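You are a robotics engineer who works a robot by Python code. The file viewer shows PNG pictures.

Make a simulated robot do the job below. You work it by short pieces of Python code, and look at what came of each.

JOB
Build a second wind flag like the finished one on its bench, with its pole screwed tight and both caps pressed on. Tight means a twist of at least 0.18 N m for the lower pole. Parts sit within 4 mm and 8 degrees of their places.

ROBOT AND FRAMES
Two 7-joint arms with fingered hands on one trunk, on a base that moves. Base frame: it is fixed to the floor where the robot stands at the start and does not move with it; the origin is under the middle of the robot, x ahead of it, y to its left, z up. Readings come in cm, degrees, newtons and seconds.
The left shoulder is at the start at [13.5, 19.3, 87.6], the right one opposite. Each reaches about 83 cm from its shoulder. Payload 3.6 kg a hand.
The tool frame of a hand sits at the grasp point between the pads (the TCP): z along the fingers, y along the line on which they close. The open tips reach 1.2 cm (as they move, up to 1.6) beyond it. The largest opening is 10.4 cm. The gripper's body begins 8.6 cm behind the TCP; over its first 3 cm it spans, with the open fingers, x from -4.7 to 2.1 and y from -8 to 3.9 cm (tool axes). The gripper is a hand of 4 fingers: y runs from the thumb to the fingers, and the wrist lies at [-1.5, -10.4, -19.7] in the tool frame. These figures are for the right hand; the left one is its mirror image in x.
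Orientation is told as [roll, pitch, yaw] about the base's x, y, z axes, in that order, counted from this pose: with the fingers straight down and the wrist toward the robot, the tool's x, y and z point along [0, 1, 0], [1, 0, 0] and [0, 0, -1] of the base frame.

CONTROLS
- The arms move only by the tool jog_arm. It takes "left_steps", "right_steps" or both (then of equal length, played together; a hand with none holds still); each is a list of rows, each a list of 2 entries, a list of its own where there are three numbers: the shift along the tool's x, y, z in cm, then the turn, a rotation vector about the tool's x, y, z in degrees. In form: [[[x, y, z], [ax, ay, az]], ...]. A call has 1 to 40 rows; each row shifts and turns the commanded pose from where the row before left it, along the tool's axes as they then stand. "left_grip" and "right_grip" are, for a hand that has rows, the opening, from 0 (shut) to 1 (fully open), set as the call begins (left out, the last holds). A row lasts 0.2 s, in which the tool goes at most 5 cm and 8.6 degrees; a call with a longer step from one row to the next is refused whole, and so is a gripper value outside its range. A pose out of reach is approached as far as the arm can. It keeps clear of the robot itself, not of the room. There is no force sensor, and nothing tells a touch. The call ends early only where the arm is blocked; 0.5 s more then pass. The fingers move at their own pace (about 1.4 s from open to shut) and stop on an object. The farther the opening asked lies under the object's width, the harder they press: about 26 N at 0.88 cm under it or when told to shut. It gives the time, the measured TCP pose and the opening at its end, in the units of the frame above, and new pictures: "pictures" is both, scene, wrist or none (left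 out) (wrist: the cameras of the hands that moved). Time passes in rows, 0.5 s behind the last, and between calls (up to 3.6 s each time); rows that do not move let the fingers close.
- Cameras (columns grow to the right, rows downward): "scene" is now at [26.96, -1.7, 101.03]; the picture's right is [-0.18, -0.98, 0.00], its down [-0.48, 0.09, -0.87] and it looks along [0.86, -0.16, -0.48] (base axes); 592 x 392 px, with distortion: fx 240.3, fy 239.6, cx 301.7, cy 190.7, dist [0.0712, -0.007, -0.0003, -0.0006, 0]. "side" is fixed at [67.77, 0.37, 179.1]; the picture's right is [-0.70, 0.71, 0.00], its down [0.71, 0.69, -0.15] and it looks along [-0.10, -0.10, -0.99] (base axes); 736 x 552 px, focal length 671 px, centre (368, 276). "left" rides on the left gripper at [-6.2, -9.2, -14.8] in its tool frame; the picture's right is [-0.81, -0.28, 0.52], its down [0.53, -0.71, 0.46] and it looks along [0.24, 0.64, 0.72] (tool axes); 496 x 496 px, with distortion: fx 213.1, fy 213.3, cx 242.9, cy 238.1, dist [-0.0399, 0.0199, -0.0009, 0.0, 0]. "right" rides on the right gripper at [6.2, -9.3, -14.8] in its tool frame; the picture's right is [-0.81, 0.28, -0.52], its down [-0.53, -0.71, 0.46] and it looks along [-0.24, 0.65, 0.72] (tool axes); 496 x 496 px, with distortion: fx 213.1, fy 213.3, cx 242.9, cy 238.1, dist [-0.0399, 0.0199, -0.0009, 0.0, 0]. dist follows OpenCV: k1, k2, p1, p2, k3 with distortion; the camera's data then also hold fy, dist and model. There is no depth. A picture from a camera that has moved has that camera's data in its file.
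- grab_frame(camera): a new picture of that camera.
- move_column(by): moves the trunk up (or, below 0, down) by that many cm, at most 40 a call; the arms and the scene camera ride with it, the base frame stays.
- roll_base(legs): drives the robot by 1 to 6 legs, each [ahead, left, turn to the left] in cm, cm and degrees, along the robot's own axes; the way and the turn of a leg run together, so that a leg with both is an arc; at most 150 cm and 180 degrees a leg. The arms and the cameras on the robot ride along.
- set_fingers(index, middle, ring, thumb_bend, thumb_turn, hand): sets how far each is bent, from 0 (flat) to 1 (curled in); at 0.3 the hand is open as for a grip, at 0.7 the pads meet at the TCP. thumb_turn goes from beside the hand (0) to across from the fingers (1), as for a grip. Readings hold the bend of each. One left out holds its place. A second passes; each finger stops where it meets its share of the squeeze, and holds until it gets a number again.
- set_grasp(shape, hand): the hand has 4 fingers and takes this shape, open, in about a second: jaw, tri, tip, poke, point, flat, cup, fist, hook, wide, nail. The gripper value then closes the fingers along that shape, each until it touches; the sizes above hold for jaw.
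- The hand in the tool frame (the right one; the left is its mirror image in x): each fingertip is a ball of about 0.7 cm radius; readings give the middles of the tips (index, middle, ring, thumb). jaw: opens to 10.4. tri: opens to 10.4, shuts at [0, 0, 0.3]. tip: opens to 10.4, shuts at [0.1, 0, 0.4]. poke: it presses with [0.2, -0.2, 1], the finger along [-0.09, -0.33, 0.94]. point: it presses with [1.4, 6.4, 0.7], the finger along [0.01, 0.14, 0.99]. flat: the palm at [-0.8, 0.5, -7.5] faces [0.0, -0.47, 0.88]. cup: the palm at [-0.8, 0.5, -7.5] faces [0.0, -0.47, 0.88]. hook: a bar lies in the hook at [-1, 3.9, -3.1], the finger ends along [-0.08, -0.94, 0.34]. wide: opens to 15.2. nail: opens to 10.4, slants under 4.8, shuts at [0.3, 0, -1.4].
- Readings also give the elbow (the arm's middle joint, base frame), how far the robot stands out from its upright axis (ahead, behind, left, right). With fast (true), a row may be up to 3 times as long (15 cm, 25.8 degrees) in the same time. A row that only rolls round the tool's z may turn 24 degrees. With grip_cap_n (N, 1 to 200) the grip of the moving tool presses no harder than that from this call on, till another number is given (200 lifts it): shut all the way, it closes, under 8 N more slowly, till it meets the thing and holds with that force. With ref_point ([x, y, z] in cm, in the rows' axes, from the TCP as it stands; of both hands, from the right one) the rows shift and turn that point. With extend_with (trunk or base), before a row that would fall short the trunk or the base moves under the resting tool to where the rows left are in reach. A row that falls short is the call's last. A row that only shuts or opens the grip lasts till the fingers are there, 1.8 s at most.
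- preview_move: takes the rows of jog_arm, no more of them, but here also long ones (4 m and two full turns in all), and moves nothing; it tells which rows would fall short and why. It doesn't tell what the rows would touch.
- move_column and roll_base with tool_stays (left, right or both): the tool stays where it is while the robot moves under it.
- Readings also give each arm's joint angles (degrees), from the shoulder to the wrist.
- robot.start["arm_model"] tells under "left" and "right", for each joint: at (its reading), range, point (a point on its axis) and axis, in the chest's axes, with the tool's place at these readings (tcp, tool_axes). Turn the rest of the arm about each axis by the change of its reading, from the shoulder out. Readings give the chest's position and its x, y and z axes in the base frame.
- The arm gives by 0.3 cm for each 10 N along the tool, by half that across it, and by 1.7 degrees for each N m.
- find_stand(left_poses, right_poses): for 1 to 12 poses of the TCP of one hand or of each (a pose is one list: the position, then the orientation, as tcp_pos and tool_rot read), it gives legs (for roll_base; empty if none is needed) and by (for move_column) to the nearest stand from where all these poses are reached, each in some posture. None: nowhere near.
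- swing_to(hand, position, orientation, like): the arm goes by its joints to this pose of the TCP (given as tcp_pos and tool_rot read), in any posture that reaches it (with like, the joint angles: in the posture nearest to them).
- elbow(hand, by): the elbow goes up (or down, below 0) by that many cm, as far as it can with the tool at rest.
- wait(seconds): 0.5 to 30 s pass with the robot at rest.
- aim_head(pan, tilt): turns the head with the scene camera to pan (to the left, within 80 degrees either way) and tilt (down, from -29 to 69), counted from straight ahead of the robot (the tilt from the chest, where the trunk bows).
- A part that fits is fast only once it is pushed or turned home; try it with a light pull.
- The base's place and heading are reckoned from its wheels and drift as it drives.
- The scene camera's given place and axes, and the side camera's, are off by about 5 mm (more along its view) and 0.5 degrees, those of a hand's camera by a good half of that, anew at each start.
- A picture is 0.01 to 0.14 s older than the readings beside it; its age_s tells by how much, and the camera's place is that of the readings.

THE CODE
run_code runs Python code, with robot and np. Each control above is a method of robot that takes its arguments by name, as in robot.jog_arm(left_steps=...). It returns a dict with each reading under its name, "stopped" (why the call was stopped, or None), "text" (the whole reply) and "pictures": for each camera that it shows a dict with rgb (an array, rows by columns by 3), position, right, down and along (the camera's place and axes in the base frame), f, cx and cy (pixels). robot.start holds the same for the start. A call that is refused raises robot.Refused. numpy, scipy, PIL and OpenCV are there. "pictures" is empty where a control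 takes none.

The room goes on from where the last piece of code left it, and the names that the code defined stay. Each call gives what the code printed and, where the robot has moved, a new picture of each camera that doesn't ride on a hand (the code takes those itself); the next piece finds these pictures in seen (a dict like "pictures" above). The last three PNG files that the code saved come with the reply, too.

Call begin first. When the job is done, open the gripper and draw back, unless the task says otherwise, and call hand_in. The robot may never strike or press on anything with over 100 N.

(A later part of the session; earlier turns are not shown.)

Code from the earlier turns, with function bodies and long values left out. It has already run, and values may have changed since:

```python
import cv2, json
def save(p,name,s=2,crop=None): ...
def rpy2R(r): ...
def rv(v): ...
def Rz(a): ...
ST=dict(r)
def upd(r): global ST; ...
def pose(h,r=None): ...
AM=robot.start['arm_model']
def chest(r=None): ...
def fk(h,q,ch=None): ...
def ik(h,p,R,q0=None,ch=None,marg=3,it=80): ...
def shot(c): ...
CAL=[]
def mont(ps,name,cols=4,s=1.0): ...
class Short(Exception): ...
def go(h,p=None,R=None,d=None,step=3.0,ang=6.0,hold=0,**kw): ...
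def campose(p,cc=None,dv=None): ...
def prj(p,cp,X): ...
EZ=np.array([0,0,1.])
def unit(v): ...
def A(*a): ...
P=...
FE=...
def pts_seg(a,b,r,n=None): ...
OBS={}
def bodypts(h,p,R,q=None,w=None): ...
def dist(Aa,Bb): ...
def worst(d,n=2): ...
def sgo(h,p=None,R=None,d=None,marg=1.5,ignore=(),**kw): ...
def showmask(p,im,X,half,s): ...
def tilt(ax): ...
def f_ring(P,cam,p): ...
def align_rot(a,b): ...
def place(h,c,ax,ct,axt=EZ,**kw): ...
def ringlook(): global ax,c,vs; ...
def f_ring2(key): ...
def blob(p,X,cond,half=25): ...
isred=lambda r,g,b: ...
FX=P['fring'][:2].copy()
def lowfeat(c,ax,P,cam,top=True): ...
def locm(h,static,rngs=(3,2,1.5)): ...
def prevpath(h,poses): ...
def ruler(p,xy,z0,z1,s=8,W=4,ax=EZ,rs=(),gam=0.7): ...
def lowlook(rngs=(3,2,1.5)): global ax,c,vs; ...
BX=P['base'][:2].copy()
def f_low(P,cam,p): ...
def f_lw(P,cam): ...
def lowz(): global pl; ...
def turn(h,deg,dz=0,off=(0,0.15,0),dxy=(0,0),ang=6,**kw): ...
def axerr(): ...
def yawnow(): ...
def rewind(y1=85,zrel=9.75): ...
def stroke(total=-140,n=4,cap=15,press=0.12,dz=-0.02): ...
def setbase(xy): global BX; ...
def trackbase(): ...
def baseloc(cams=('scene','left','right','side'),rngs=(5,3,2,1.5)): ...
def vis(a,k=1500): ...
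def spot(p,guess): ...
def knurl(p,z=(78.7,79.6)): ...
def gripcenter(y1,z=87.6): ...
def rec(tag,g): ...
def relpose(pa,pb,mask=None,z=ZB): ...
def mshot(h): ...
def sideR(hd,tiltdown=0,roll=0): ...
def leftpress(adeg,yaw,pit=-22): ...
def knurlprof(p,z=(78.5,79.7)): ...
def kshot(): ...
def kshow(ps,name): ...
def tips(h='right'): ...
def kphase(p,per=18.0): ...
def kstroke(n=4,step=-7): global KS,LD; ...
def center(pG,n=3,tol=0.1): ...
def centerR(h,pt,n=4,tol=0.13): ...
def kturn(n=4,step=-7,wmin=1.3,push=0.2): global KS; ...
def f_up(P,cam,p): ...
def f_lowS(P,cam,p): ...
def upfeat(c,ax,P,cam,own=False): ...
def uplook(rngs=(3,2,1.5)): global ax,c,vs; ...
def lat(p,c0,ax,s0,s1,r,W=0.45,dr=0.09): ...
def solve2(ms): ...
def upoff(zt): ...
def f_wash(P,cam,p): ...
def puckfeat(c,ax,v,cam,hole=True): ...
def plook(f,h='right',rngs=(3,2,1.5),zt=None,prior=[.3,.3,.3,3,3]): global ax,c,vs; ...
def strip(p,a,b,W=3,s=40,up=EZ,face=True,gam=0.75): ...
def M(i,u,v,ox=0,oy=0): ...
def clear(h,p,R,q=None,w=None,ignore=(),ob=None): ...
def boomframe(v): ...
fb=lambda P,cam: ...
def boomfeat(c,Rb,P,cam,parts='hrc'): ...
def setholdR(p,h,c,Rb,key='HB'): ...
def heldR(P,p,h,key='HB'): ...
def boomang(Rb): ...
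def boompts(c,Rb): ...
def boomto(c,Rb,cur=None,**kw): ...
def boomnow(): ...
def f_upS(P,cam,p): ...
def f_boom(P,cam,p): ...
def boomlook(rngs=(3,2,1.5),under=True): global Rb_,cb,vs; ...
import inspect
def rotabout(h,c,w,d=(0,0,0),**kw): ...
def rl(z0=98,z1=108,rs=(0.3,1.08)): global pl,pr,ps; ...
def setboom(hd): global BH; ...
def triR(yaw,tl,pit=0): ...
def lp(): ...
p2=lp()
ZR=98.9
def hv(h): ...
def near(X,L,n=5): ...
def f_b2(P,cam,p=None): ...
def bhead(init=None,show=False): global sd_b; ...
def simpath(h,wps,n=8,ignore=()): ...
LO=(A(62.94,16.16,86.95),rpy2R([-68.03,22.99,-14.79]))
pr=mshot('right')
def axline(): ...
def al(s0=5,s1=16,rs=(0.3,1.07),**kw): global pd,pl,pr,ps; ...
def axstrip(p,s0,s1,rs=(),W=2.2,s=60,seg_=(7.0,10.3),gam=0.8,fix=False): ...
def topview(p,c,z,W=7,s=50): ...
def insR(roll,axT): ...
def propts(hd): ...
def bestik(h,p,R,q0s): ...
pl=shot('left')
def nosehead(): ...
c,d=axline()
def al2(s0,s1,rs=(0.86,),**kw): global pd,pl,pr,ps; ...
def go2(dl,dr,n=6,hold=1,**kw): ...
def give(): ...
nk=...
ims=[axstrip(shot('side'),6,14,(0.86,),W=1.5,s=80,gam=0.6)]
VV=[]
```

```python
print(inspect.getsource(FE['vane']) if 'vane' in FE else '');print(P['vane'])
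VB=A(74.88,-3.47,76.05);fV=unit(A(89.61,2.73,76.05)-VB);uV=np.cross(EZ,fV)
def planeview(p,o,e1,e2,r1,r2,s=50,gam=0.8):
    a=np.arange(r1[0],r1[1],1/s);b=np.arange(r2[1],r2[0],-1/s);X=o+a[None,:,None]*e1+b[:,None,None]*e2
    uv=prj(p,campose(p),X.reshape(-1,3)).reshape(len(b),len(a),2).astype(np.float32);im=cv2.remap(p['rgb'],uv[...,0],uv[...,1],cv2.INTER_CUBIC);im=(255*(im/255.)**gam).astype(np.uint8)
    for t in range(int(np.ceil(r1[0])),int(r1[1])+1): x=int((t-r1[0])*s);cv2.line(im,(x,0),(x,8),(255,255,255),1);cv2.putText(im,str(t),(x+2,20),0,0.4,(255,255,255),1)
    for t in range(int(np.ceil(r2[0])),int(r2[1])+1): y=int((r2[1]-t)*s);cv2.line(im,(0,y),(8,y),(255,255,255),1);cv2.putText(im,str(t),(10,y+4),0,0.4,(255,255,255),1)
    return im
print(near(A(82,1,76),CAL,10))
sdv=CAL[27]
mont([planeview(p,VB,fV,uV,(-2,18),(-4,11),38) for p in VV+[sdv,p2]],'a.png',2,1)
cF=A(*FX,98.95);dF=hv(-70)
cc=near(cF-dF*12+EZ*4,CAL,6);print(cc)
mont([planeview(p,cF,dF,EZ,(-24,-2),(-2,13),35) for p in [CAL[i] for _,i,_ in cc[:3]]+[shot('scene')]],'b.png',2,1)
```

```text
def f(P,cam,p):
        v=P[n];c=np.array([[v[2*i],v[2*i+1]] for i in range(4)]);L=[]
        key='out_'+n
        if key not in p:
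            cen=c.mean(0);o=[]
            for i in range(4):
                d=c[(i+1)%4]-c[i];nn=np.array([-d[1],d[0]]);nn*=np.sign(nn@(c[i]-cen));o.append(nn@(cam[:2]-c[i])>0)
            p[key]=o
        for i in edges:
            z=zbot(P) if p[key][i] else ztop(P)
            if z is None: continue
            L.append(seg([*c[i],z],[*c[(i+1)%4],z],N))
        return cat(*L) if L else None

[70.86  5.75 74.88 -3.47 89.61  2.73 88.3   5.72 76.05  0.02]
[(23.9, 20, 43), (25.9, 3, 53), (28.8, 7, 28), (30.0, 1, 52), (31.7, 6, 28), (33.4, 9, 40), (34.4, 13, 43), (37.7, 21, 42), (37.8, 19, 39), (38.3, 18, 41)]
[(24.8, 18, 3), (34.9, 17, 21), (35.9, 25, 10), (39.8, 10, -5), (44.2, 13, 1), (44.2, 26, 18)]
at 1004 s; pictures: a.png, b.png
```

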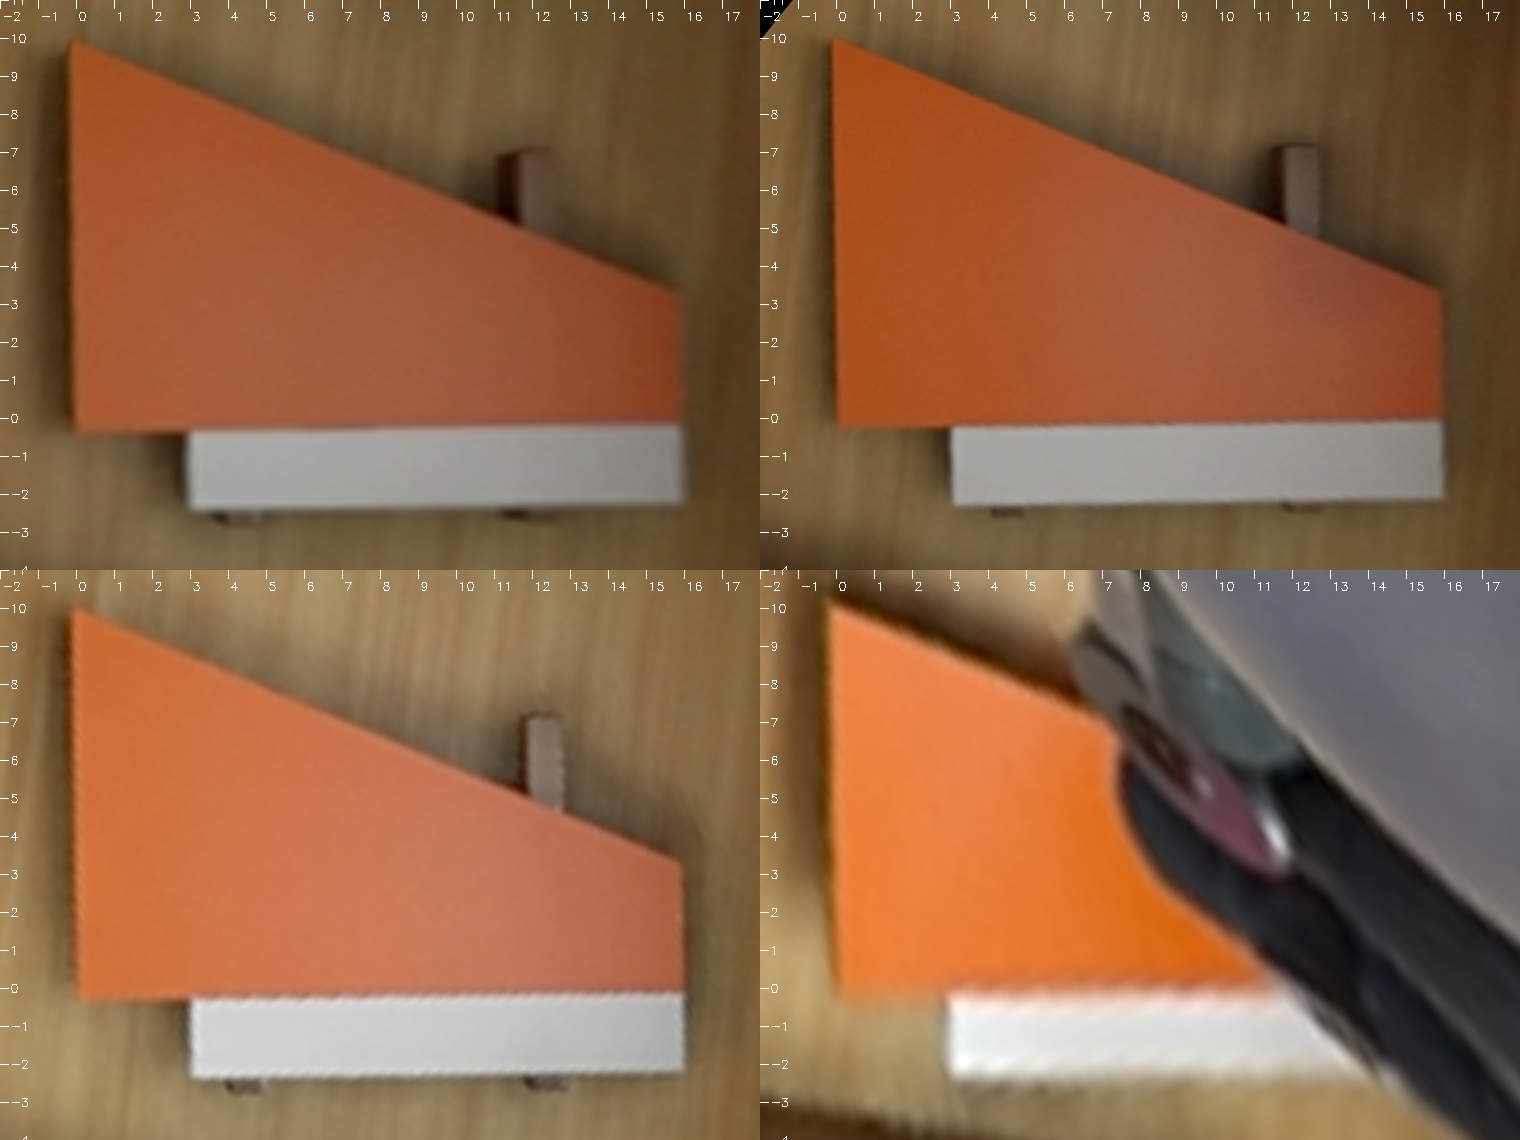

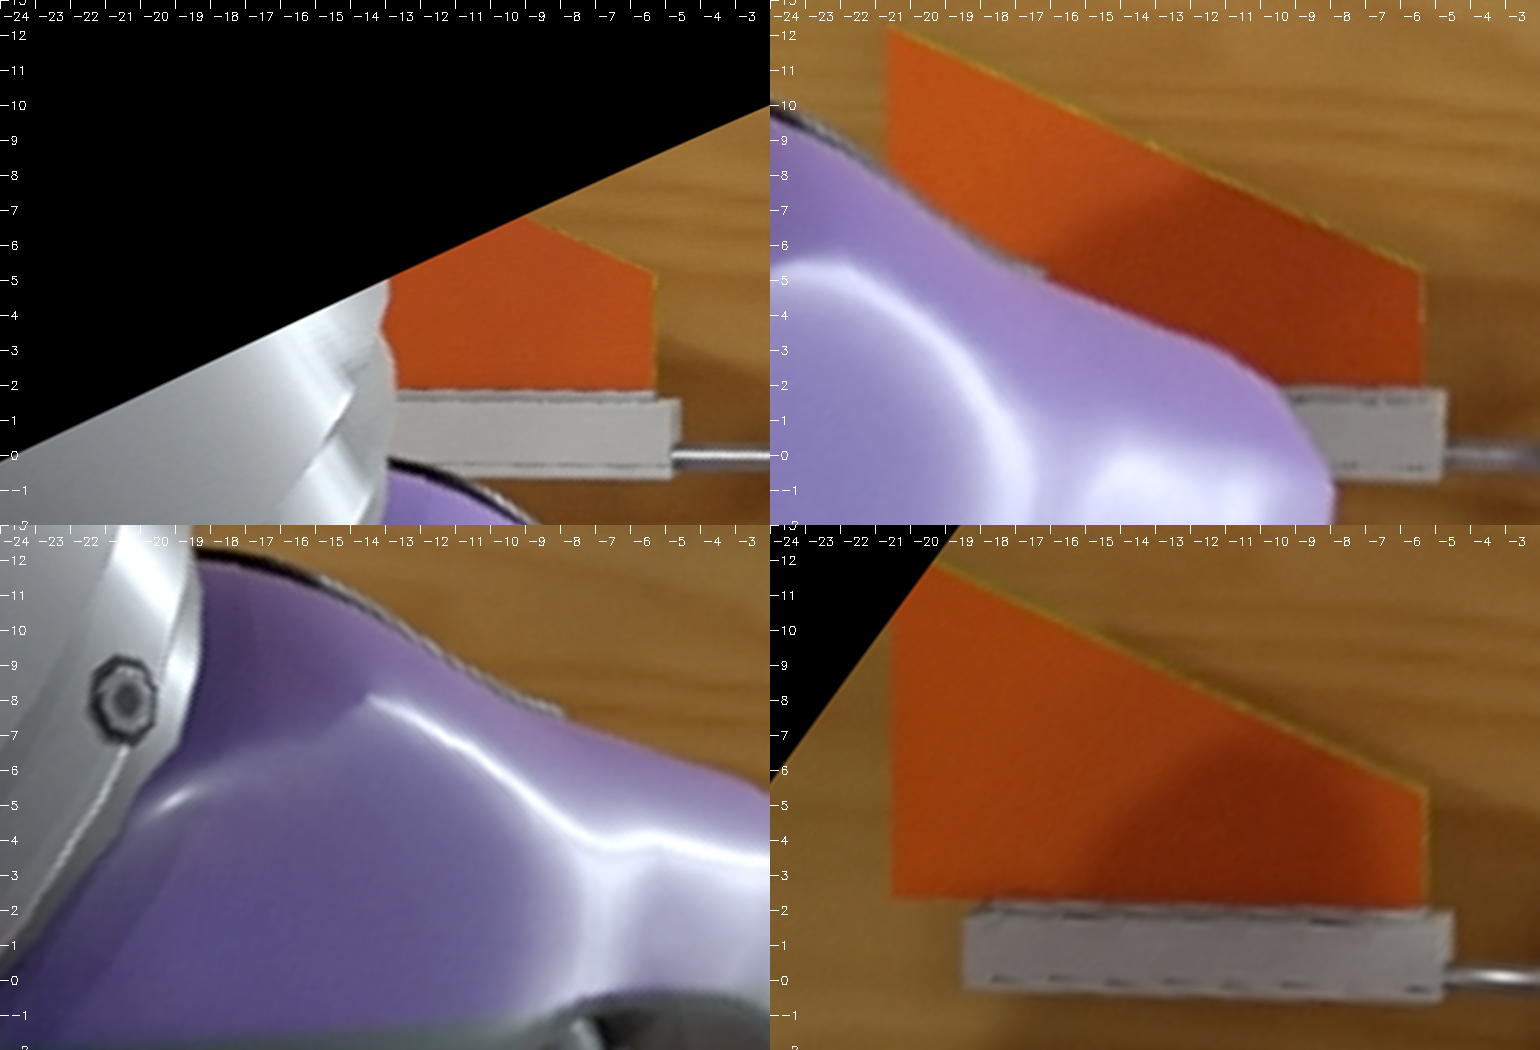

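```python
fV=hv(23.5);uV=np.cross(EZ,fV);VB=A(74.88,-3.47,76.05)+uV*-0.25
def camfore(h,q):
    p,R,Ps=fk(h,q);cam=p+R@A(6.3*(1 if h=='right' else -1),-9.6,-15.2);a,b=Ps[5],Ps[3];t=np.clip((cam-a)@(b-a)/((b-a)@(b-a)),0,1);return round(float(np.linalg.norm(cam-a-t*(b-a))),1)
print('camfore bad/ok',camfore('left',[97.3,51.8,-35.9,115.9,129.3,-97.5,-88.8]),camfore('left',[99.6,64.8,-46.4,119.5,136.5,-81.7,-107.1]))
for hd in(-46,-58,-70):
    dd=hv(hd)
    for tl in(20,35,50):
        R=rpy2R([tl,0,hd-90]);p=A(*BX,ZR+8.15)-dd*16.8
        b=bestik('left',p,R,[ST['left_joint angles'],[120,60,-70,110,135,-80,-100]]);print('left',hd,tl,b,camfore('left',b[1]))
for nm,p,yaw,w in(('W',VB+fV*9.5,35,14.5),('N',VB+fV*9+uV*2.2,102,10)):
    R=rpy2R([0,0,yaw]);p=p*A(1,1,0)+EZ*75.6
    for q0 in([125,36,-97,90,-125,85,-120],[104,27,-80,60,-54,52,71],[104,27,-80,60,130,-52,-110]):
        q,e=ik('right',p,R,q0,marg=8);print(nm,q.round(),round(e,2),camfore('right',q),worst(clear('right',p,R,q,w=w,ignore=('bench',)),3))
```

```text
camfore bad/ok 3.6 6.6
left -46 20 (np.float64(14.1), array([ 129.,   64.,  -67.,  112.,  146., -101.,  -94.])) 3.6
left -46 35 (np.float64(18.7), array([ 108.,   70.,  -44.,  116.,  145.,  -96., -103.])) 5.0
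left -46 50 (np.float64(12.2), array([  97.,   80.,  -39.,  118.,  152.,  -86., -122.])) 7.3
left -58 20 (np.float64(8.0), array([ 144.,   59.,  -89.,  100.,  148., -107., -114.])) 5.6
left -58 35 (np.float64(9.9), array([ 123.,   64.,  -64.,  102.,  148., -105., -118.])) 6.1
left -58 50 (np.float64(13.2), array([ 102.,   67.,  -42.,  104.,  149., -102., -126.])) 7.0
left -70 20 (np.float64(-2.2), array([ 162.,   49., -118.,   91.,  153., -107., -140.])) 7.9
left -70 35 (np.float64(3.0), array([ 155.,   56., -110.,   89.,  156., -107., -146.])) 8.3
left -70 50 (np.float64(1.4), array([ 134.,   62.,  -86.,   90.,  156., -107., -147.])) 8.3
W [ 109.   36.  -96.   76. -119.   42. -145.] 0.0 9.1 [('lamp', 2.1), ('wall', 2.4), ('board', 2.9)]
W [ 129.   26. -139.   64.  -39.   16.  164.] 3.89 9.1 [('lamp', 2.1), ('wall', 2.4), ('board', 2.9)]
W [ 133.   25. -139.   76.   76.  -19.   53.] 0.0 9.0 [('lamp', 2.1), ('wall', 2.4), ('board', 2.9)]
N [ 121.   26. -139.   55. -156.  -40. -125.] 7.94 9.0 [('board', 2.1), ('lamp', 2.9), ('wall', 6.9)]
N [109.  15. -91.  24. -53.  70.  93.] 0.01 6.6 [('lamp', 2.1), ('board', 2.1), ('wall', 5.6)]
N [109.  15. -93.  24. 129. -70. -87.] 0.02 6.6 [('lamp', 2.1), ('board', 2.1), ('wall', 5.6)]
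at 1004 s; pictures: none, as the robot has not moved
```

```python
import time;t0=time.time()
def vpts(o,Rv):
    L=[]
    for f_ in np.arange(0.3,16,1.4):
        L.append(pts_seg(o+Rv@A(f_,-2 if f_>3 else 0,0),o+Rv@A(f_,10.25-0.428*f_,0),0.3))
    return np.vstack(L)
Rv0=np.c_[fV,uV,EZ]
GR=(A(9.4,0.1,-0.25),Rv0.T@rpy2R([0,0,35.5]))          # right TCP in vane frame
GL=(A(6.8,5.7,-0.1),np.c_[A(-1,0,0),A(0,0,-1),A(0,-1,0)])
print(np.linalg.det(GL[1]))
def marg(h,q): rg=np.array(AM[h]['range']);return np.minimum(q-rg[:,0],rg[:,1]-q).min()
out=[]
for tl in(25,45,65):
  for psi in(-45,-30,-15,0):
    for x in(62,70):
      for y in(-22,-13):
        for z in(100,108):
            Rv=Rz(psi)@rv([tl,0,0]);o=A(x,y,z)-Rv@GR[0]
            pR,RR_=o+Rv@GR[0],Rv@GR[1];pL,RL=o+Rv@GL[0],Rv@GL[1]
            qR,eR=ik('right',pR,RR_,[130,60,-90,105,-105,70,-110],marg=6,it=40)
            if eR>0.1: continue
            qL,eL=ik('left',pL,RL,[112,45,-77,85,130,-83,90],marg=6,it=40)
            if eL>0.1: continue
            bL=bodypts('left',pL,RL,qL,3)
            cR=clear('right',pR,RR_,qR,w=13,ob=bL);cL=clear('left',pL,RL,qL,w=3,ignore=('other',))
            out.append((min(marg('right',qR),marg('left',qL),4*min(cR.values()),4*min(cL.values()),4*camfore('left',qL),4*camfore('right',qR)),tl,psi,(x,y,z),qR.round(),qL.round(),worst(cR,1),worst(cL,1)))
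out.sort(key=lambda x:-x[0]);print(time.time()-t0,len(out))
for o in out[:8]: print(*o)
ch0=chest()
for back,up in((0,0),(0,12),(10,0),(10,12),(18,12)):
  ch=(ch0[0]-hv(16.9)*back+EZ*up,ch0[1])
  for hd in(-70,-90):
    for lean in (0,-20):
      dd=hv(hd);R=rv(np.cross(EZ,dd)*lean)@rpy2R([0,0,hd+90]);p=A(*BX,ZR+7.45)-dd*14.5
      q,e=ik('left',p,R,[135,55,-85,115,105,-85,105],ch=ch,marg=6);print(back,up,hd,lean,q.round(),round(e,1),round(marg('left',q)))
```

```text
1.0
3.637939453125 17
20.434834844090293 25 0 (70, -13, 108) [ 140.   78.  -80.  123.  -93.   68. -118.] [142.   8. -83.  72. 123. -82. 142.] [('other', 5.1)] [('nprop', 5.9)]
19.551191112121135 25 0 (70, -22, 100) [ 132.   96.  -85.  124.  -90.   54. -137.] [136.  -3. -88.  71. 117. -72. 147.] [('other', 5.1)] [('nprop', 6.9)]
16.90161646422132 25 0 (70, -22, 108) [ 141.   90.  -79.  118.  -84.   68. -136.] [143.  -6. -84.  63. 123. -80. 145.] [('other', 5.1)] [('nprop', 11.4)]
16.07089910207921 45 0 (70, -13, 100) [ 123.   91.  -87.  128.  -97.   31. -118.] [144.  -3. -90.  68. 114. -90. 146.] [('other', 5.1)] [('nprop', 4.6)]
15.7590621320795 45 0 (70, -13, 108) [ 132.   89.  -79.  125.  -87.   45. -119.] [151.  -7. -87.  55. 119. -99. 141.] [('other', 5.1)] [('nprop', 8.8)]
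15.556459429892527 25 -15 (70, -13, 108) [ 143.   75.  -81.  128. -104.   77.  -96.] [140.  -0. -82.  53. 125. -94. 119.] [('other', 5.1)] [('nprop', 6.8)]
12.259953060612359 25 -15 (70, -22, 100) [ 133.   96.  -86.  131. -107.   61. -111.] [133. -11. -85.  52. 120. -83. 122.] [('other', 5.1)] [('nprop', 5.9)]
11.130300788726487 25 0 (62, -22, 108) [ 145.  101.  -75.  133.  -80.   73. -130.] [146.   3. -82.  87. 122. -73. 160.] [('other', 5.1)] [('nprop', 10.3)]
0 0 -70 0 [149.  62. -81. 135.  86. -95.  75.] 0.0 9
0 0 -70 -20 [143.  76. -77. 136.  90. -77.  74.] 0.0 8
0 0 -90 0 [142.  62. -79. 124.  87. -83.  47.] 0.0 20
0 0 -90 -20 [135.  70. -75. 119.  99. -70.  43.] 0.0 25
0 12 -70 0 [133.  63. -89. 138.  69. -87.  78.] 2.3 6
0 12 -70 -20 [127.  80. -87. 138.  74. -62.  72.] 2.1 6
0 12 -90 0 [130.  67. -89. 132.  68. -70.  53.] 0.0 12
0 12 -90 -20 [123.  75. -85. 126.  85. -53.  43.] 0.0 18
10 0 -70 0 [145.  54. -85. 115.  78. -89.  64.] 0.0 25
10 0 -70 -20 [138.  65. -80. 117.  84. -73.  65.] 0.0 27
10 0 -90 0 [139.  51. -82. 101.  83. -78.  35.] 0.0 31
10 0 -90 -20 [132.  57. -77.  96.  98. -69.  31.] 0.0 38
10 12 -70 0 [133.  57. -94. 123.  62. -78.  73.] 0.0 21
10 12 -70 -20 [126.  69. -89. 123.  68. -59.  71.] 0.0 21
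10 12 -90 0 [128.  55. -90. 109.  71. -65.  42.] 0.0 35
10 12 -90 -20 [121.  61. -84. 102.  90. -54.  32.] 0.0 42
18 12 -70 0 [131.  49. -94. 104.  64. -73.  63.] 0.0 39
18 12 -70 -20 [125.  58. -88. 104.  72. -56.  62.] 0.0 40
18 12 -90 0 [127.  45. -89.  87.  75. -61.  30.] 0.0 43
18 12 -90 -20 [120.  48. -81.  79.  95. -56.  19.] 0.0 50
at 1004 s; pictures: none, as the robot has not moved
```

```python
q=ST['left_joint angles'];pc,Rc_=pose('left');print(q)
for a in(-8,-16,-24):
    Q=Rz(a);p=A(*BX,0)+Q@(pc-A(*BX,0));q,e=ik('left',p,Q@Rc_,q);print(a,q.round(),round(e,2),camfore('left',q),worst(clear('left',p,Q@Rc_,q,ignore=('boom',))))
print(dist(np.vstack([propts(h) for h in(-46,-58,-70)]),bodypts('right',*pose('right'),ST['right_joint angles'])))
```

```text
[97.5, 66.3, -48.7, 121.0, 135.0, -79.1, -110.2]
-8 [  99.   61.  -50.  113.  136.  -88. -116.] 0.0 6.9 [('stud', 6.6), ('nprop', 14.3)]
-16 [ 101.   55.  -51.  105.  137.  -97. -122.] 0.0 6.9 [('stud', 6.6), ('nprop', 14.3)]
-24 [ 103.   50.  -52.   97.  136. -106. -127.] 0.0 7.1 [('stud', 6.6), ('nprop', 14.1)]
5.072701518647355
at 1004 s; pictures: none, as the robot has not moved
```

```python
go('left',hold=1,grip=0,cap=6,quiet=True)
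for k in range(3):
    rotabout('left',(*BX,ZR),(0,0,-8),step=0.4,ang=2,quiet=(k<2))
go('left',hold=3,grip=0.1,quiet=True);go('left',hold=3,grip=0.3,quiet=True)
go('left',d=(0,0,3),step=0.6,quiet=True);go('left',d=(0,0,6),step=1.5)
print(bhead(-70,show=True))
```

```text
left p [52.6 19.6 99.8] rpy [  41.8   -0.2 -158.5] err [0.16 0.1  0.02] [ 0.09  0.04 -0.14] w 0.48 q [102.7, 49.0, -50.9, 96.9, 135.9, -106.5, -127.2]
left p [ 52.63  19.59 109.2 ] rpy [  41.8   -0.2 -158.4] err [0.19 0.09 0.42] [ 0.09  0.04 -0.04] w 2.63 q [115.5, 45.4, -49.9, 90.8, 144.0, -111.3, -117.6]
-69.57
at 1019 s; pictures: scene, side, a.png
```

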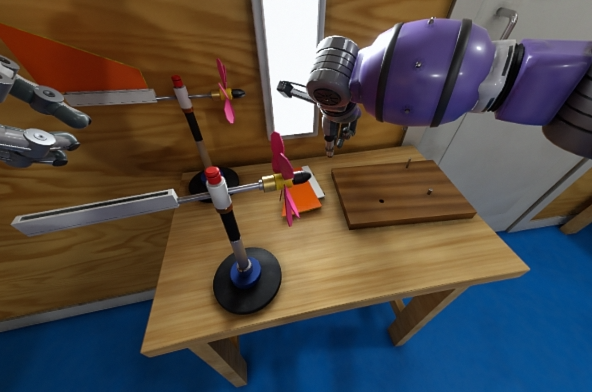

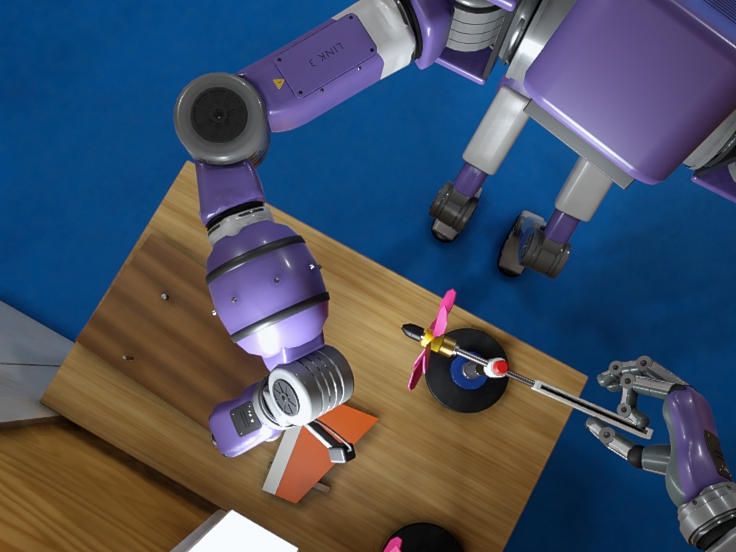

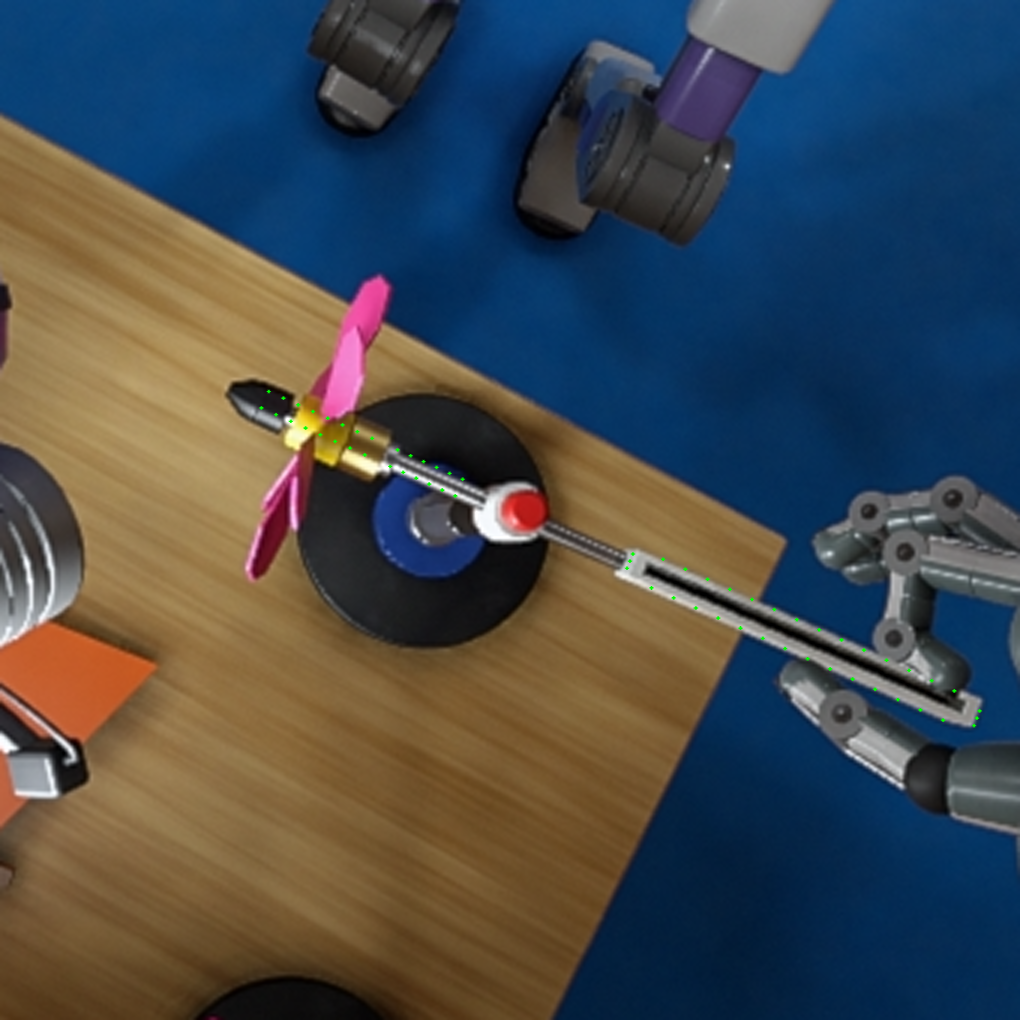

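```python
setboom(P['bh'][3]);c,d=axline();sd=np.cross(EZ,d)
OBS['nprop']=np.vstack([propts(P['bh'][3]),pts_seg(c+d*9,c+d*11.5,0.9)])
wl=[((53,24,112),rpy2R([25,0,-120])),((55,26,112),rpy2R([-10,0,-70])),((62,24,105),LO[1]),((64,18,90),LO[1])]
simpath('left',wl)
for p_,R_ in wl: sgo('left',p_,R_,marg=2.5)
RW=Rv0@GR[1];pW=VB+Rv0@GR[0];print(pW)
sgo('right',(81,-4,90),rpy2R([0,0,10]),marg=2)
upd(robot.set_grasp(shape='wide',hand='right'));print(tips(),ST['right_fingertips'])
sgo('right',pW+A(-2,-1,7),RW,marg=1.0,hold=2);print(ST['right_fingertips'])
pl=shot('left');pr=shot('right');mont([pl,pr],'a.png',2,1.5)
```

```text
[ 53.  24. 112.] rot 42 e 0.00 [ 126.   54.  -55.   95.  136. -102.  -84.] [('boom', 7.4), ('stud', 10.9), ('nprop', 15.8)]
[ 55.  26. 112.] rot 60 e 0.00 [ 135.   51.  -68.   84.  130. -100.  -34.] [('boom', 10.2), ('stud', 14.5), ('nprop', 19.2)]
[ 62.  24. 105.] rot 89 e 0.00 [123.  55. -81.  77. 143. -76.  26.] [('boom', 8.6), ('fin', 9.3), ('stud', 13.6)]
[64. 18. 90.] rot 0 e 0.00 [107.  48. -85.  79. 140. -60.  16.] [('boom', 3.7), ('fin', 7.8), ('stud', 8.2)]
left p [ 52.87  23.87 112.19] rpy [  24.9    0.  -120. ] err [-0.13 -0.13  0.19] [ 0.05  0.09 -0.  ] w 2.63 q [125.0, 54.0, -53.3, 95.2, 135.2, -102.0, -83.8]
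left p [ 55.24  26.04 112.11] rpy [-10.1  -0.1 -70. ] err [0.24 0.04 0.11] [-0.13  0.06 -0.  ] w 2.63 q [132.7, 49.9, -65.4, 83.6, 128.2, -101.3, -33.6]
left p [ 62.12  23.96 105.28] rpy [-68.2  23.3 -14.8] err [ 0.12 -0.04  0.28] [-0.07  0.34  0.06] w 2.63 q [120.2, 54.0, -77.9, 76.8, 141.6, -77.3, 27.0]
left p [64.06 17.97 89.99] rpy [-68.1  23.2 -14.8] err [ 0.06 -0.03 -0.01] [-0.01  0.22  0.02] w 2.63 q [104.1, 47.6, -80.1, 78.5, 137.0, -61.7, 17.4]
[83.56  0.14 75.8 ]
right p [81.1  -3.56 90.11] rpy [ 0.4  0.1 10.1] err [0.1  0.44 0.11] [0.38 0.17 0.1 ] w 2.41 q [125.9, 43.8, -95.3, 97.3, -121.6, 69.5, -112.7]
idx [ 0.58  8.21 -1.44] mid [-1.05  8.23 -1.21] th [-0.06 -8.15 -1.45] [[0.58, 8.21, -1.44], [-1.05, 8.23, -1.21], [-2.74, 7.86, -1.43], [-0.06, -8.15, -1.45]]
Traceback (most recent call last):
  File "code187", line 10, in <module>
    sgo('right',pW+A(-2,-1,7),RW,marg=1.0,hold=2);print(ST['right_fingertips'])
    ~~~^^^^^^^^^^^^^^^^^^^^^^^^^^^^^^^^^^^^^^^^^^
  File "code19", line 46, in sgo
    if min(c.values())<marg: raise Short('PREVIEW clearance '+str(worst(c)))
                             ^^^^^^^^^^^^^^^^^^^^^^^^^^^^^^^^^^^^^^^^^^^^^^^
Short: PREVIEW clearance [('lamp', 0.4), ('nprop', 4.2)]
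at 1031 s; pictures: scene, side
```

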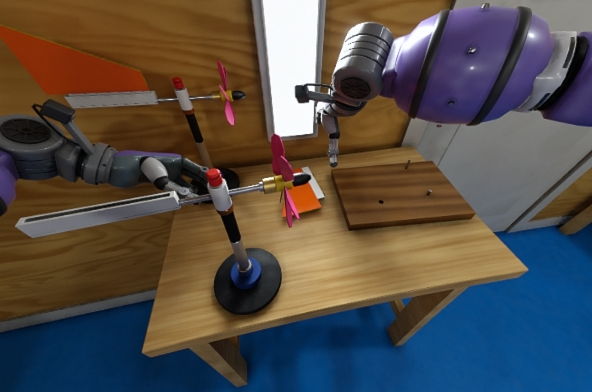

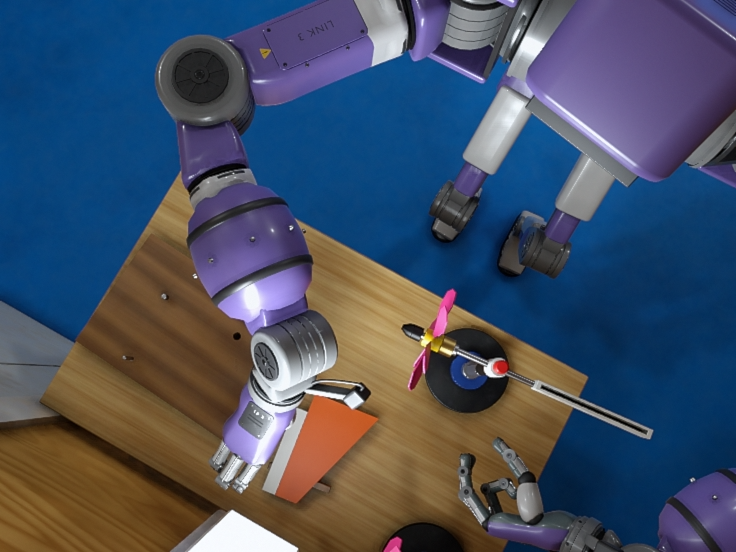

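```python
ims=[]
for g in(0.85,0.94):
    go('right',hold=4,grip=g,cap=4,quiet=True);print(ST['right_gripper_width'],ST['right_fingertips'])
    pl=shot('left');pc,Rc_=pose('right');ims.append(planeview(pl,pc,Rc_[:,1],-Rc_[:,2],(-11,11),(-2,11),34))
mont(ims,'a.png',1,1.2);save(pl,'b.png',1.5)
```

```text
12.87 [[0.6, 7.14, -0.5], [-1.06, 7.09, -0.39], [-2.7, 7.22, -0.66], [0.01, -7.27, -0.6]]
14.3 [[0.55, 7.79, -1.11], [-1.14, 7.89, -0.88], [-2.71, 7.89, -1.3], [-0.02, -8.03, -1.06]]
at 1034 s; pictures: scene, side, a.png, b.png
```

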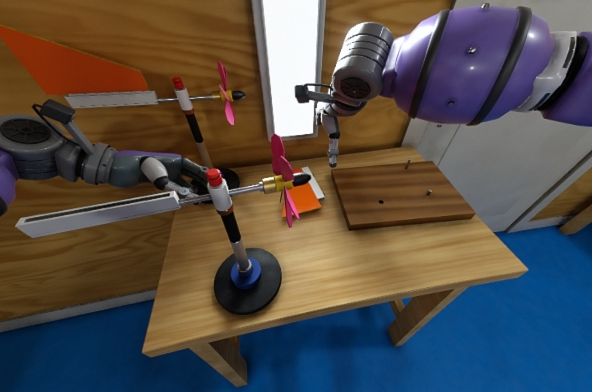

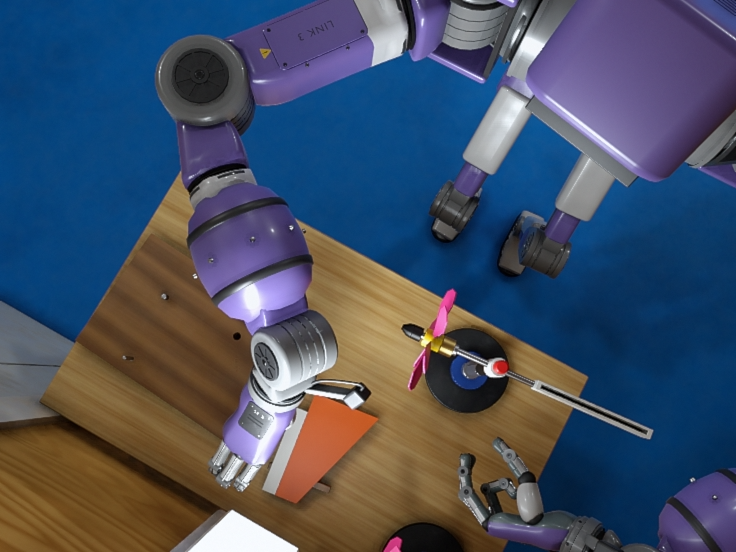

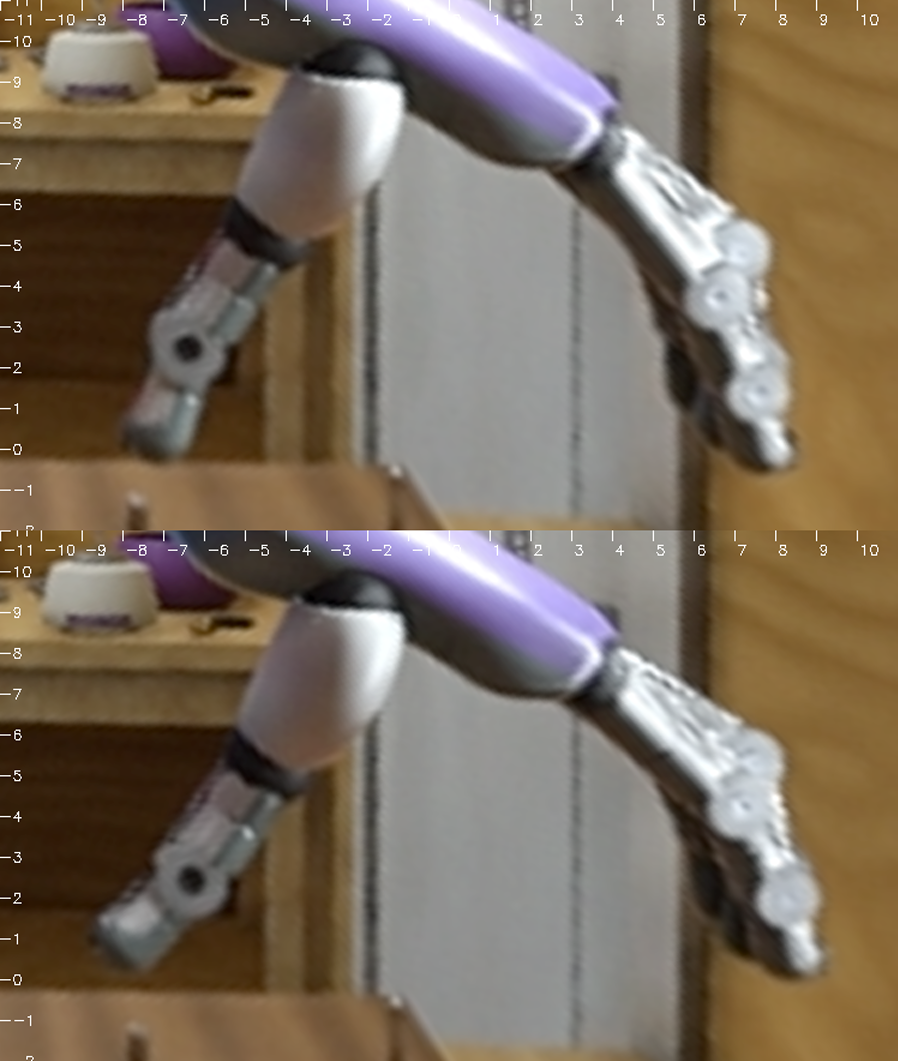

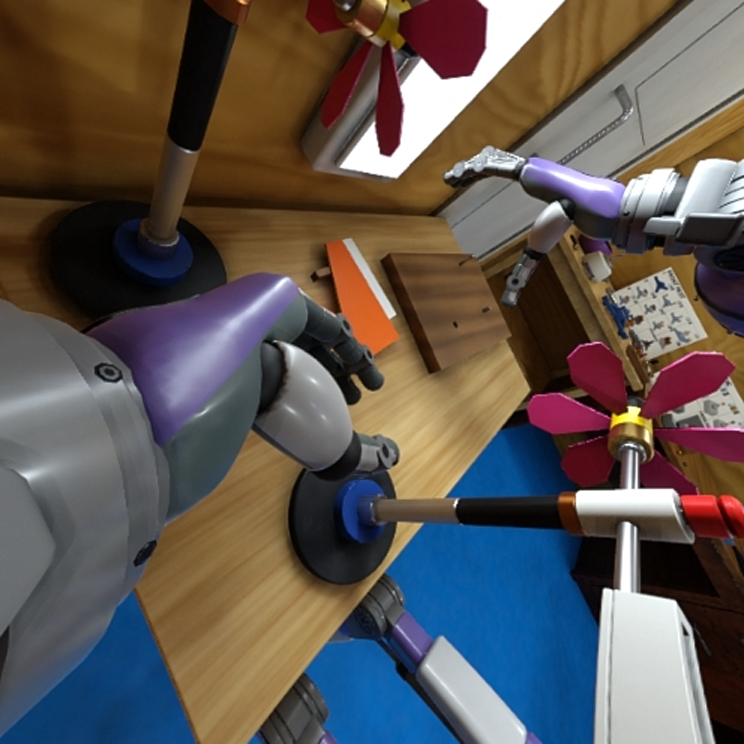

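```python
upd(robot.set_grasp(shape='jaw',hand='right'));ims=[]
for g in(0.80,0.62):
    go('right',hold=5,grip=g,cap=4,quiet=True);print(ST['right_gripper_width'],ST['right_fingertips'])
    pl=shot('left');pc,Rc_=pose('right');ims.append(planeview(pl,pc,Rc_[:,1],-Rc_[:,2],(-11,11),(-2,11),34))
mont(ims,'a.png',1,1.2)
for yaw,fu in((65,(6,3)),(80,(5.3,3.5)),(90,(4.6,3.8)),(102,(10,2))):
  for tl in(0,-15):
    R=triR(yaw,tl);p=(VB+Rv0@A(*fu,0))*A(1,1,0)+EZ*75.6
    for q0 in([125,36,-97,90,-125,85,-150],[104,27,-80,60,-54,52,91],[133,25,-139,76,76,-19,53]):
        q,e=ik('right',p,R,q0,marg=8)
        if e<0.2: print(yaw,tl,q.round(),camfore('right',q),worst(clear('right',p,R,q,w=10,ignore=('bench',)),2))
```

```text
8.26 [[0.58, 4.78, 0.48], [-1.16, 4.88, 0.4], [-2.74, 4.91, 0.0], [0.0, -5.0, 0.27]]
6.45 [[0.63, 3.99, 0.43], [-1.04, 4.08, 0.38], [-2.77, 4.04, -0.04], [-0.04, -3.99, 0.25]]
65 0 [ 121.   35. -117.   77.  -73.   26.  164.] 9.1 [('board', 3.4), ('lamp', 6.2)]
65 0 [ 123.   34. -121.   77.  110.  -24.  -17.] 9.1 [('board', 3.4), ('lamp', 6.2)]
65 -15 [ 115.   38. -107.   88. -122.   34. -164.] 9.1 [('board', 3.7), ('nprop', 5.4)]
65 -15 [  73.   27.  -41.   88. -139.   65.  163.] 8.8 [('board', 3.7), ('nprop', 5.3)]
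65 -15 [ 134.   28. -139.   88.   53.  -16.   44.] 9.0 [('board', 3.7), ('nprop', 5.1)]
80 0 [ 112.   36. -100.   71.  -68.   40.  138.] 8.8 [('board', 3.0), ('lamp', 7.4)]
80 0 [ 116.   35. -108.   71.  119.  -37.  -44.] 8.9 [('board', 3.0), ('lamp', 7.4)]
80 -15 [ 119.   38. -113.   86.  -97.   25.  164.] 9.1 [('board', 3.2), ('nprop', 7.4)]
80 -15 [ 132.   31. -136.   86.   98.  -11.  -16.] 9.1 [('board', 3.2), ('nprop', 7.1)]
90 0 [109.  34. -96.  67. -64.  48. 124.] 8.4 [('board', 2.8), ('lamp', 8.5)]
90 0 [ 113.   34. -103.   66.  123.  -45.  -58.] 8.5 [('board', 2.8), ('lamp', 8.5)]
90 -15 [ 114.   40. -106.   83.  -83.   30.  139.] 9.0 [('board', 2.9), ('nprop', 8.6)]
90 -15 [ 123.   37. -120.   83.  109.  -22.  -45.] 9.1 [('board', 2.9), ('nprop', 8.5)]
102 -15 [107.  29. -90.  54. -64.  49.  99.] 8.3 [('board', 2.1), ('lamp', 5.3)]
102 -15 [110.  29. -96.  54. 122. -46. -82.] 8.4 [('board', 2.1), ('lamp', 5.3)]
at 1039 s; pictures: scene, side, a.png
```

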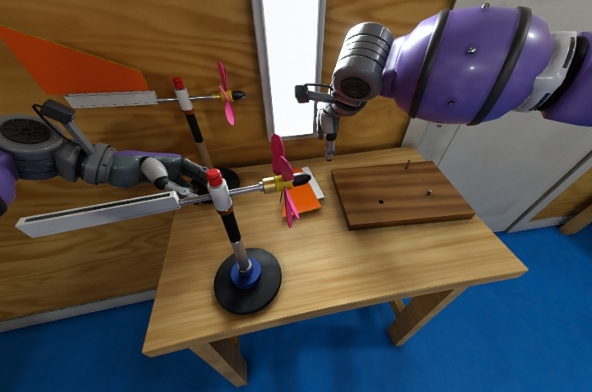

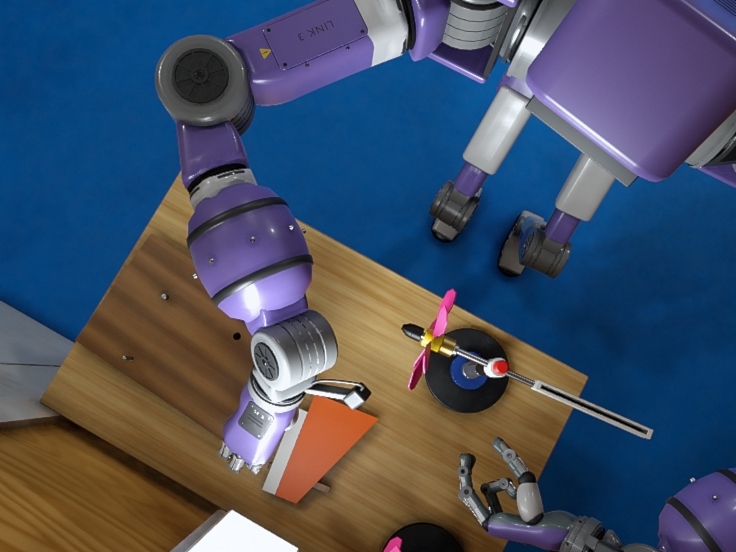

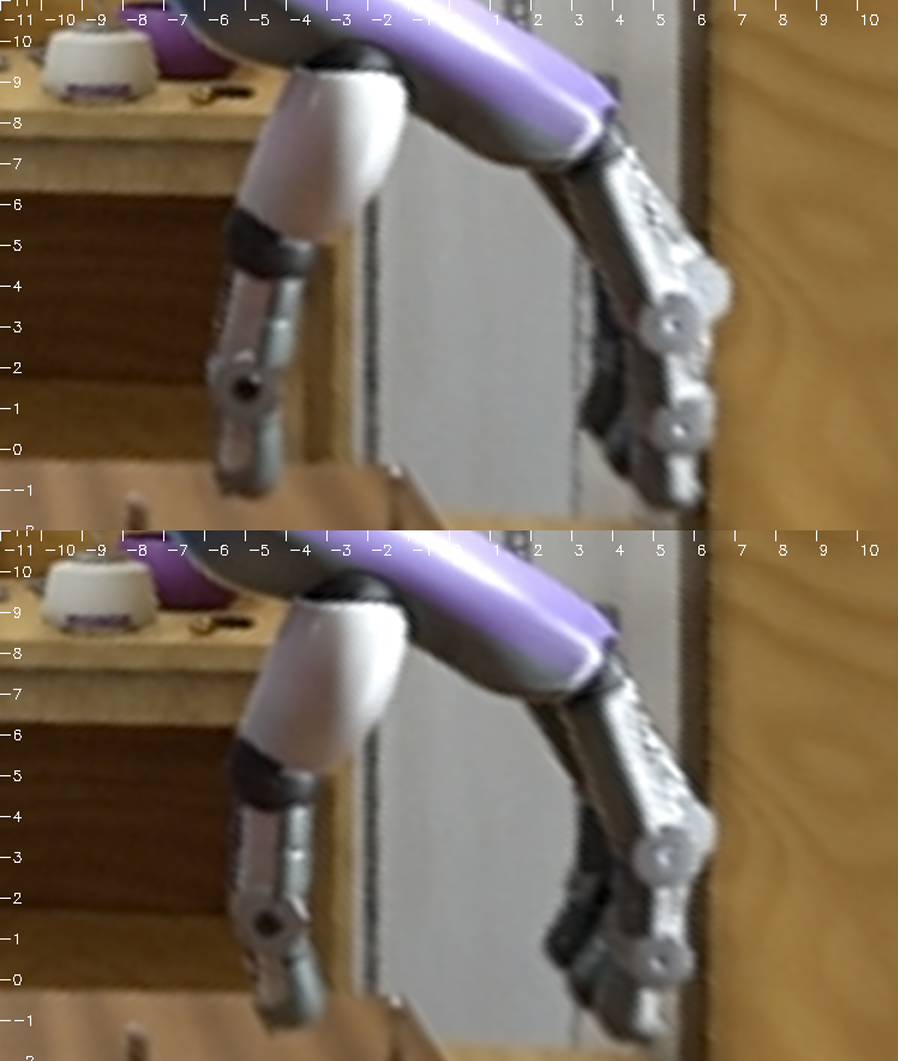

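```python
GR=(A(8.3,2.25,-0.35),Rv0.T@rpy2R([0,0,102]))
GL=(A(4.8,6.5,-0.1),np.c_[A(-1,0,0),A(0,0,-1),A(0,-1,0)])
pN_=VB+Rv0@GR[0];RN=Rv0@GR[1]
qN,e=ik('right',pN_,RN,[107,29,-90,54,-64,49,99],marg=8);print(pN_,qN.round(),e,worst(clear('right',pN_,RN,qN,w=10.4,ignore=('bench',)),3))
out=[];t0=time.time()
for tl in(15,35,55,75):
  for psi in(-45,-30,-15,0,15):
    for x in(64,72):
      for y in(-22,-14,-6):
        for z in(100,110):
            Rv=Rz(psi)@rv([tl,0,0]);o=A(x,y,z)-Rv@GR[0]
            pR,RR_=o+Rv@GR[0],Rv@GR[1];pL,RL=o+Rv@GL[0],Rv@GL[1]
            qL,eL=ik('left',pL,RL,[132,20,-80,80,125,-80,130],marg=6,it=40)
            if eL>0.1: continue
            qR,eR=ik('right',pR,RR_,[100,55,-80,100,-20,45,110],marg=6,it=40)
            if eR>0.1: continue
            bL=bodypts('left',pL,RL,qL,3)
            cR=clear('right',pR,RR_,qR,w=8.5,ob=bL);cL=clear('left',pL,RL,qL,w=3,ignore=('other',));oth=cR.pop('other')
            cv=min(dist(vpts(o,Rv),OBS[k]) for k in('nprop','boom','stud','fin'))
            out.append((round(min(marg('right',qR),marg('left',qL),4*min(cR.values()),4*min(cL.values()),4*cv,4*camfore('left',qL),4*camfore('right',qR)),1),tl,psi,(x,y,z),qR.round(),qL.round(),round(oth,1),worst(cR,1),worst(cL,1)))
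out.sort(key=lambda x:-x[0]);print(time.time()-t0,len(out))
for o in out[:8]: print(*o)
```

```text
[81.69  1.67 75.7 ] [108.  19. -89.  33. -57.  68.  97.] 0.01562136998387525 [('board', 1.9), ('lamp', 2.8), ('wall', 6.3)]
6.710316896438599 91
26.3 15 0 (72, -14, 110) [141.  70. -84.  93. -50.  71. 146.] [137.   8. -80.  72. 124. -76. 140.] 1.2 [('nprop', 16.2)] [('nprop', 7.1)]
20.8 35 0 (72, -6, 110) [130.  69. -81.  99. -37.  48. 139.] [147.   7. -85.  63. 122. -94. 136.] 1.2 [('nprop', 13.0)] [('nprop', 6.3)]
18.8 15 0 (72, -22, 110) [137.  76. -78.  87. -48.  81. 138.] [138.  -4. -81.  64. 123. -73. 143.] 1.2 [('lamp', 21.9)] [('nprop', 11.5)]
18.7 35 0 (64, -6, 110) [132.  79. -81. 119. -42.  42. 149.] [149.  18. -83.  89. 124. -89. 150.] 1.2 [('nprop', 8.6)] [('nprop', 4.7)]
18.4 35 0 (72, -14, 100) [111.  80. -77.  98. -27.  51. 115.] [139.  -1. -90.  69. 116. -81. 144.] 1.2 [('nprop', 13.9)] [('nprop', 4.6)]
17.8 35 0 (72, -14, 110) [126.  77. -76.  95. -33.  59. 131.] [148.  -5. -85.  55. 122. -92. 140.] 1.2 [('nprop', 17.3)] [('nprop', 10.2)]
17.6 35 -15 (72, -14, 100) [112.  87. -80. 112. -37.  32. 130.] [137.  -5. -88.  56. 117. -89. 121.] 1.2 [('nprop', 14.9)] [('nprop', 5.8)]
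16.8 35 0 (64, -14, 110) [124.  90. -73. 114. -32.  53. 137.] [150.   6. -83.  82. 124. -86. 155.] 1.2 [('nprop', 13.8)] [('nprop', 8.5)]
at 1039 s; pictures: none, as the robot has not moved
```

```python
pA=A(76,-24,102);RA=rpy2R([20,0,15]);qA,e=ik('right',pA,RA,ST['right_joint angles']);print(qA.round(),e)
pB=A(77,-14,98);RB=rpy2R([0,0,85]);qB,e=ik('right',pB,RB,[120,60,-85,90,-55,60,130]);print(qB.round(),e)
path=[]
for t in np.linspace(0,1,13):
    q=qA+t*(qB-qA);q[5]-=18*np.sin(np.pi*t);p,R,_=fk('right',q);path.append((p,R));print(p.round(1),q.round(),camfore('right',q),worst(clear('right',p,R,q,w=6.5),2))
r=prevpath('right',[(pA,RA)]+path[1:])
```

```text
[ 134.   83.  -85.  103.  -83.   65. -151.] 0.0017996665802592336
[130.  60. -87.  83. -61.  74. 134.] 0.00019533283509964473
[ 76. -24. 102.] [ 134.   83.  -85.  103.  -83.   65. -151.] 9.1 [('wall', 21.1), ('lamp', 23.0)]
[ 77.6 -21.  103.9] [ 134.   82.  -85.  101.  -81.   61. -127.] 9.1 [('wall', 18.8), ('lamp', 20.3)]
[ 79.6 -18.6 105.9] [ 133.   80.  -85.  100.  -79.   57. -104.] 9.1 [('wall', 17.0), ('lamp', 18.0)]
[ 81.7 -17.  107.8] [133.  78. -85.  98. -78.  54. -80.] 9.1 [('wall', 15.3), ('lamp', 16.3)]
[ 83.8 -16.1 109.1] [133.  76. -85.  96. -76.  52. -56.] 9.1 [('wall', 13.8), ('lamp', 15.1)]
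[ 85.6 -15.8 109.4] [132.  74. -85.  95. -74.  51. -32.] 9.1 [('wall', 12.9), ('lamp', 14.1)]
[ 86.9 -15.7 108.7] [132.  72. -86.  93. -72.  51.  -9.] 9.1 [('wall', 12.6), ('lamp', 12.9)]
[ 87.4 -15.7 107.1] [132.  70. -86.  91. -70.  53.  15.] 9.0 [('wall', 11.4), ('lamp', 11.8)]
[ 87.  -15.7 104.9] [131.  68. -86.  90. -69.  55.  39.] 9.0 [('lamp', 11.2), ('wall', 11.5)]
[ 85.5 -15.5 102.4] [131.  66. -86.  88. -67.  59.  62.] 8.6 [('lamp', 11.1), ('wall', 12.9)]
[ 83.1 -15.2 100.2] [130.  64. -86.  86. -65.  63.  86.] 7.5 [('lamp', 11.6), ('wall', 14.7)]
[ 80.2 -14.7  98.7] [130.  62. -86.  85. -63.  68. 110.] 6.5 [('lamp', 12.8), ('wall', 16.1)]
[ 77. -14.  98.] [130.  60. -87.  83. -61.  74. 134.] 6.6 [('lamp', 13.4), ('nprop', 16.5)]
39 every row is in reach
at 1039 s; pictures: scene, side
```

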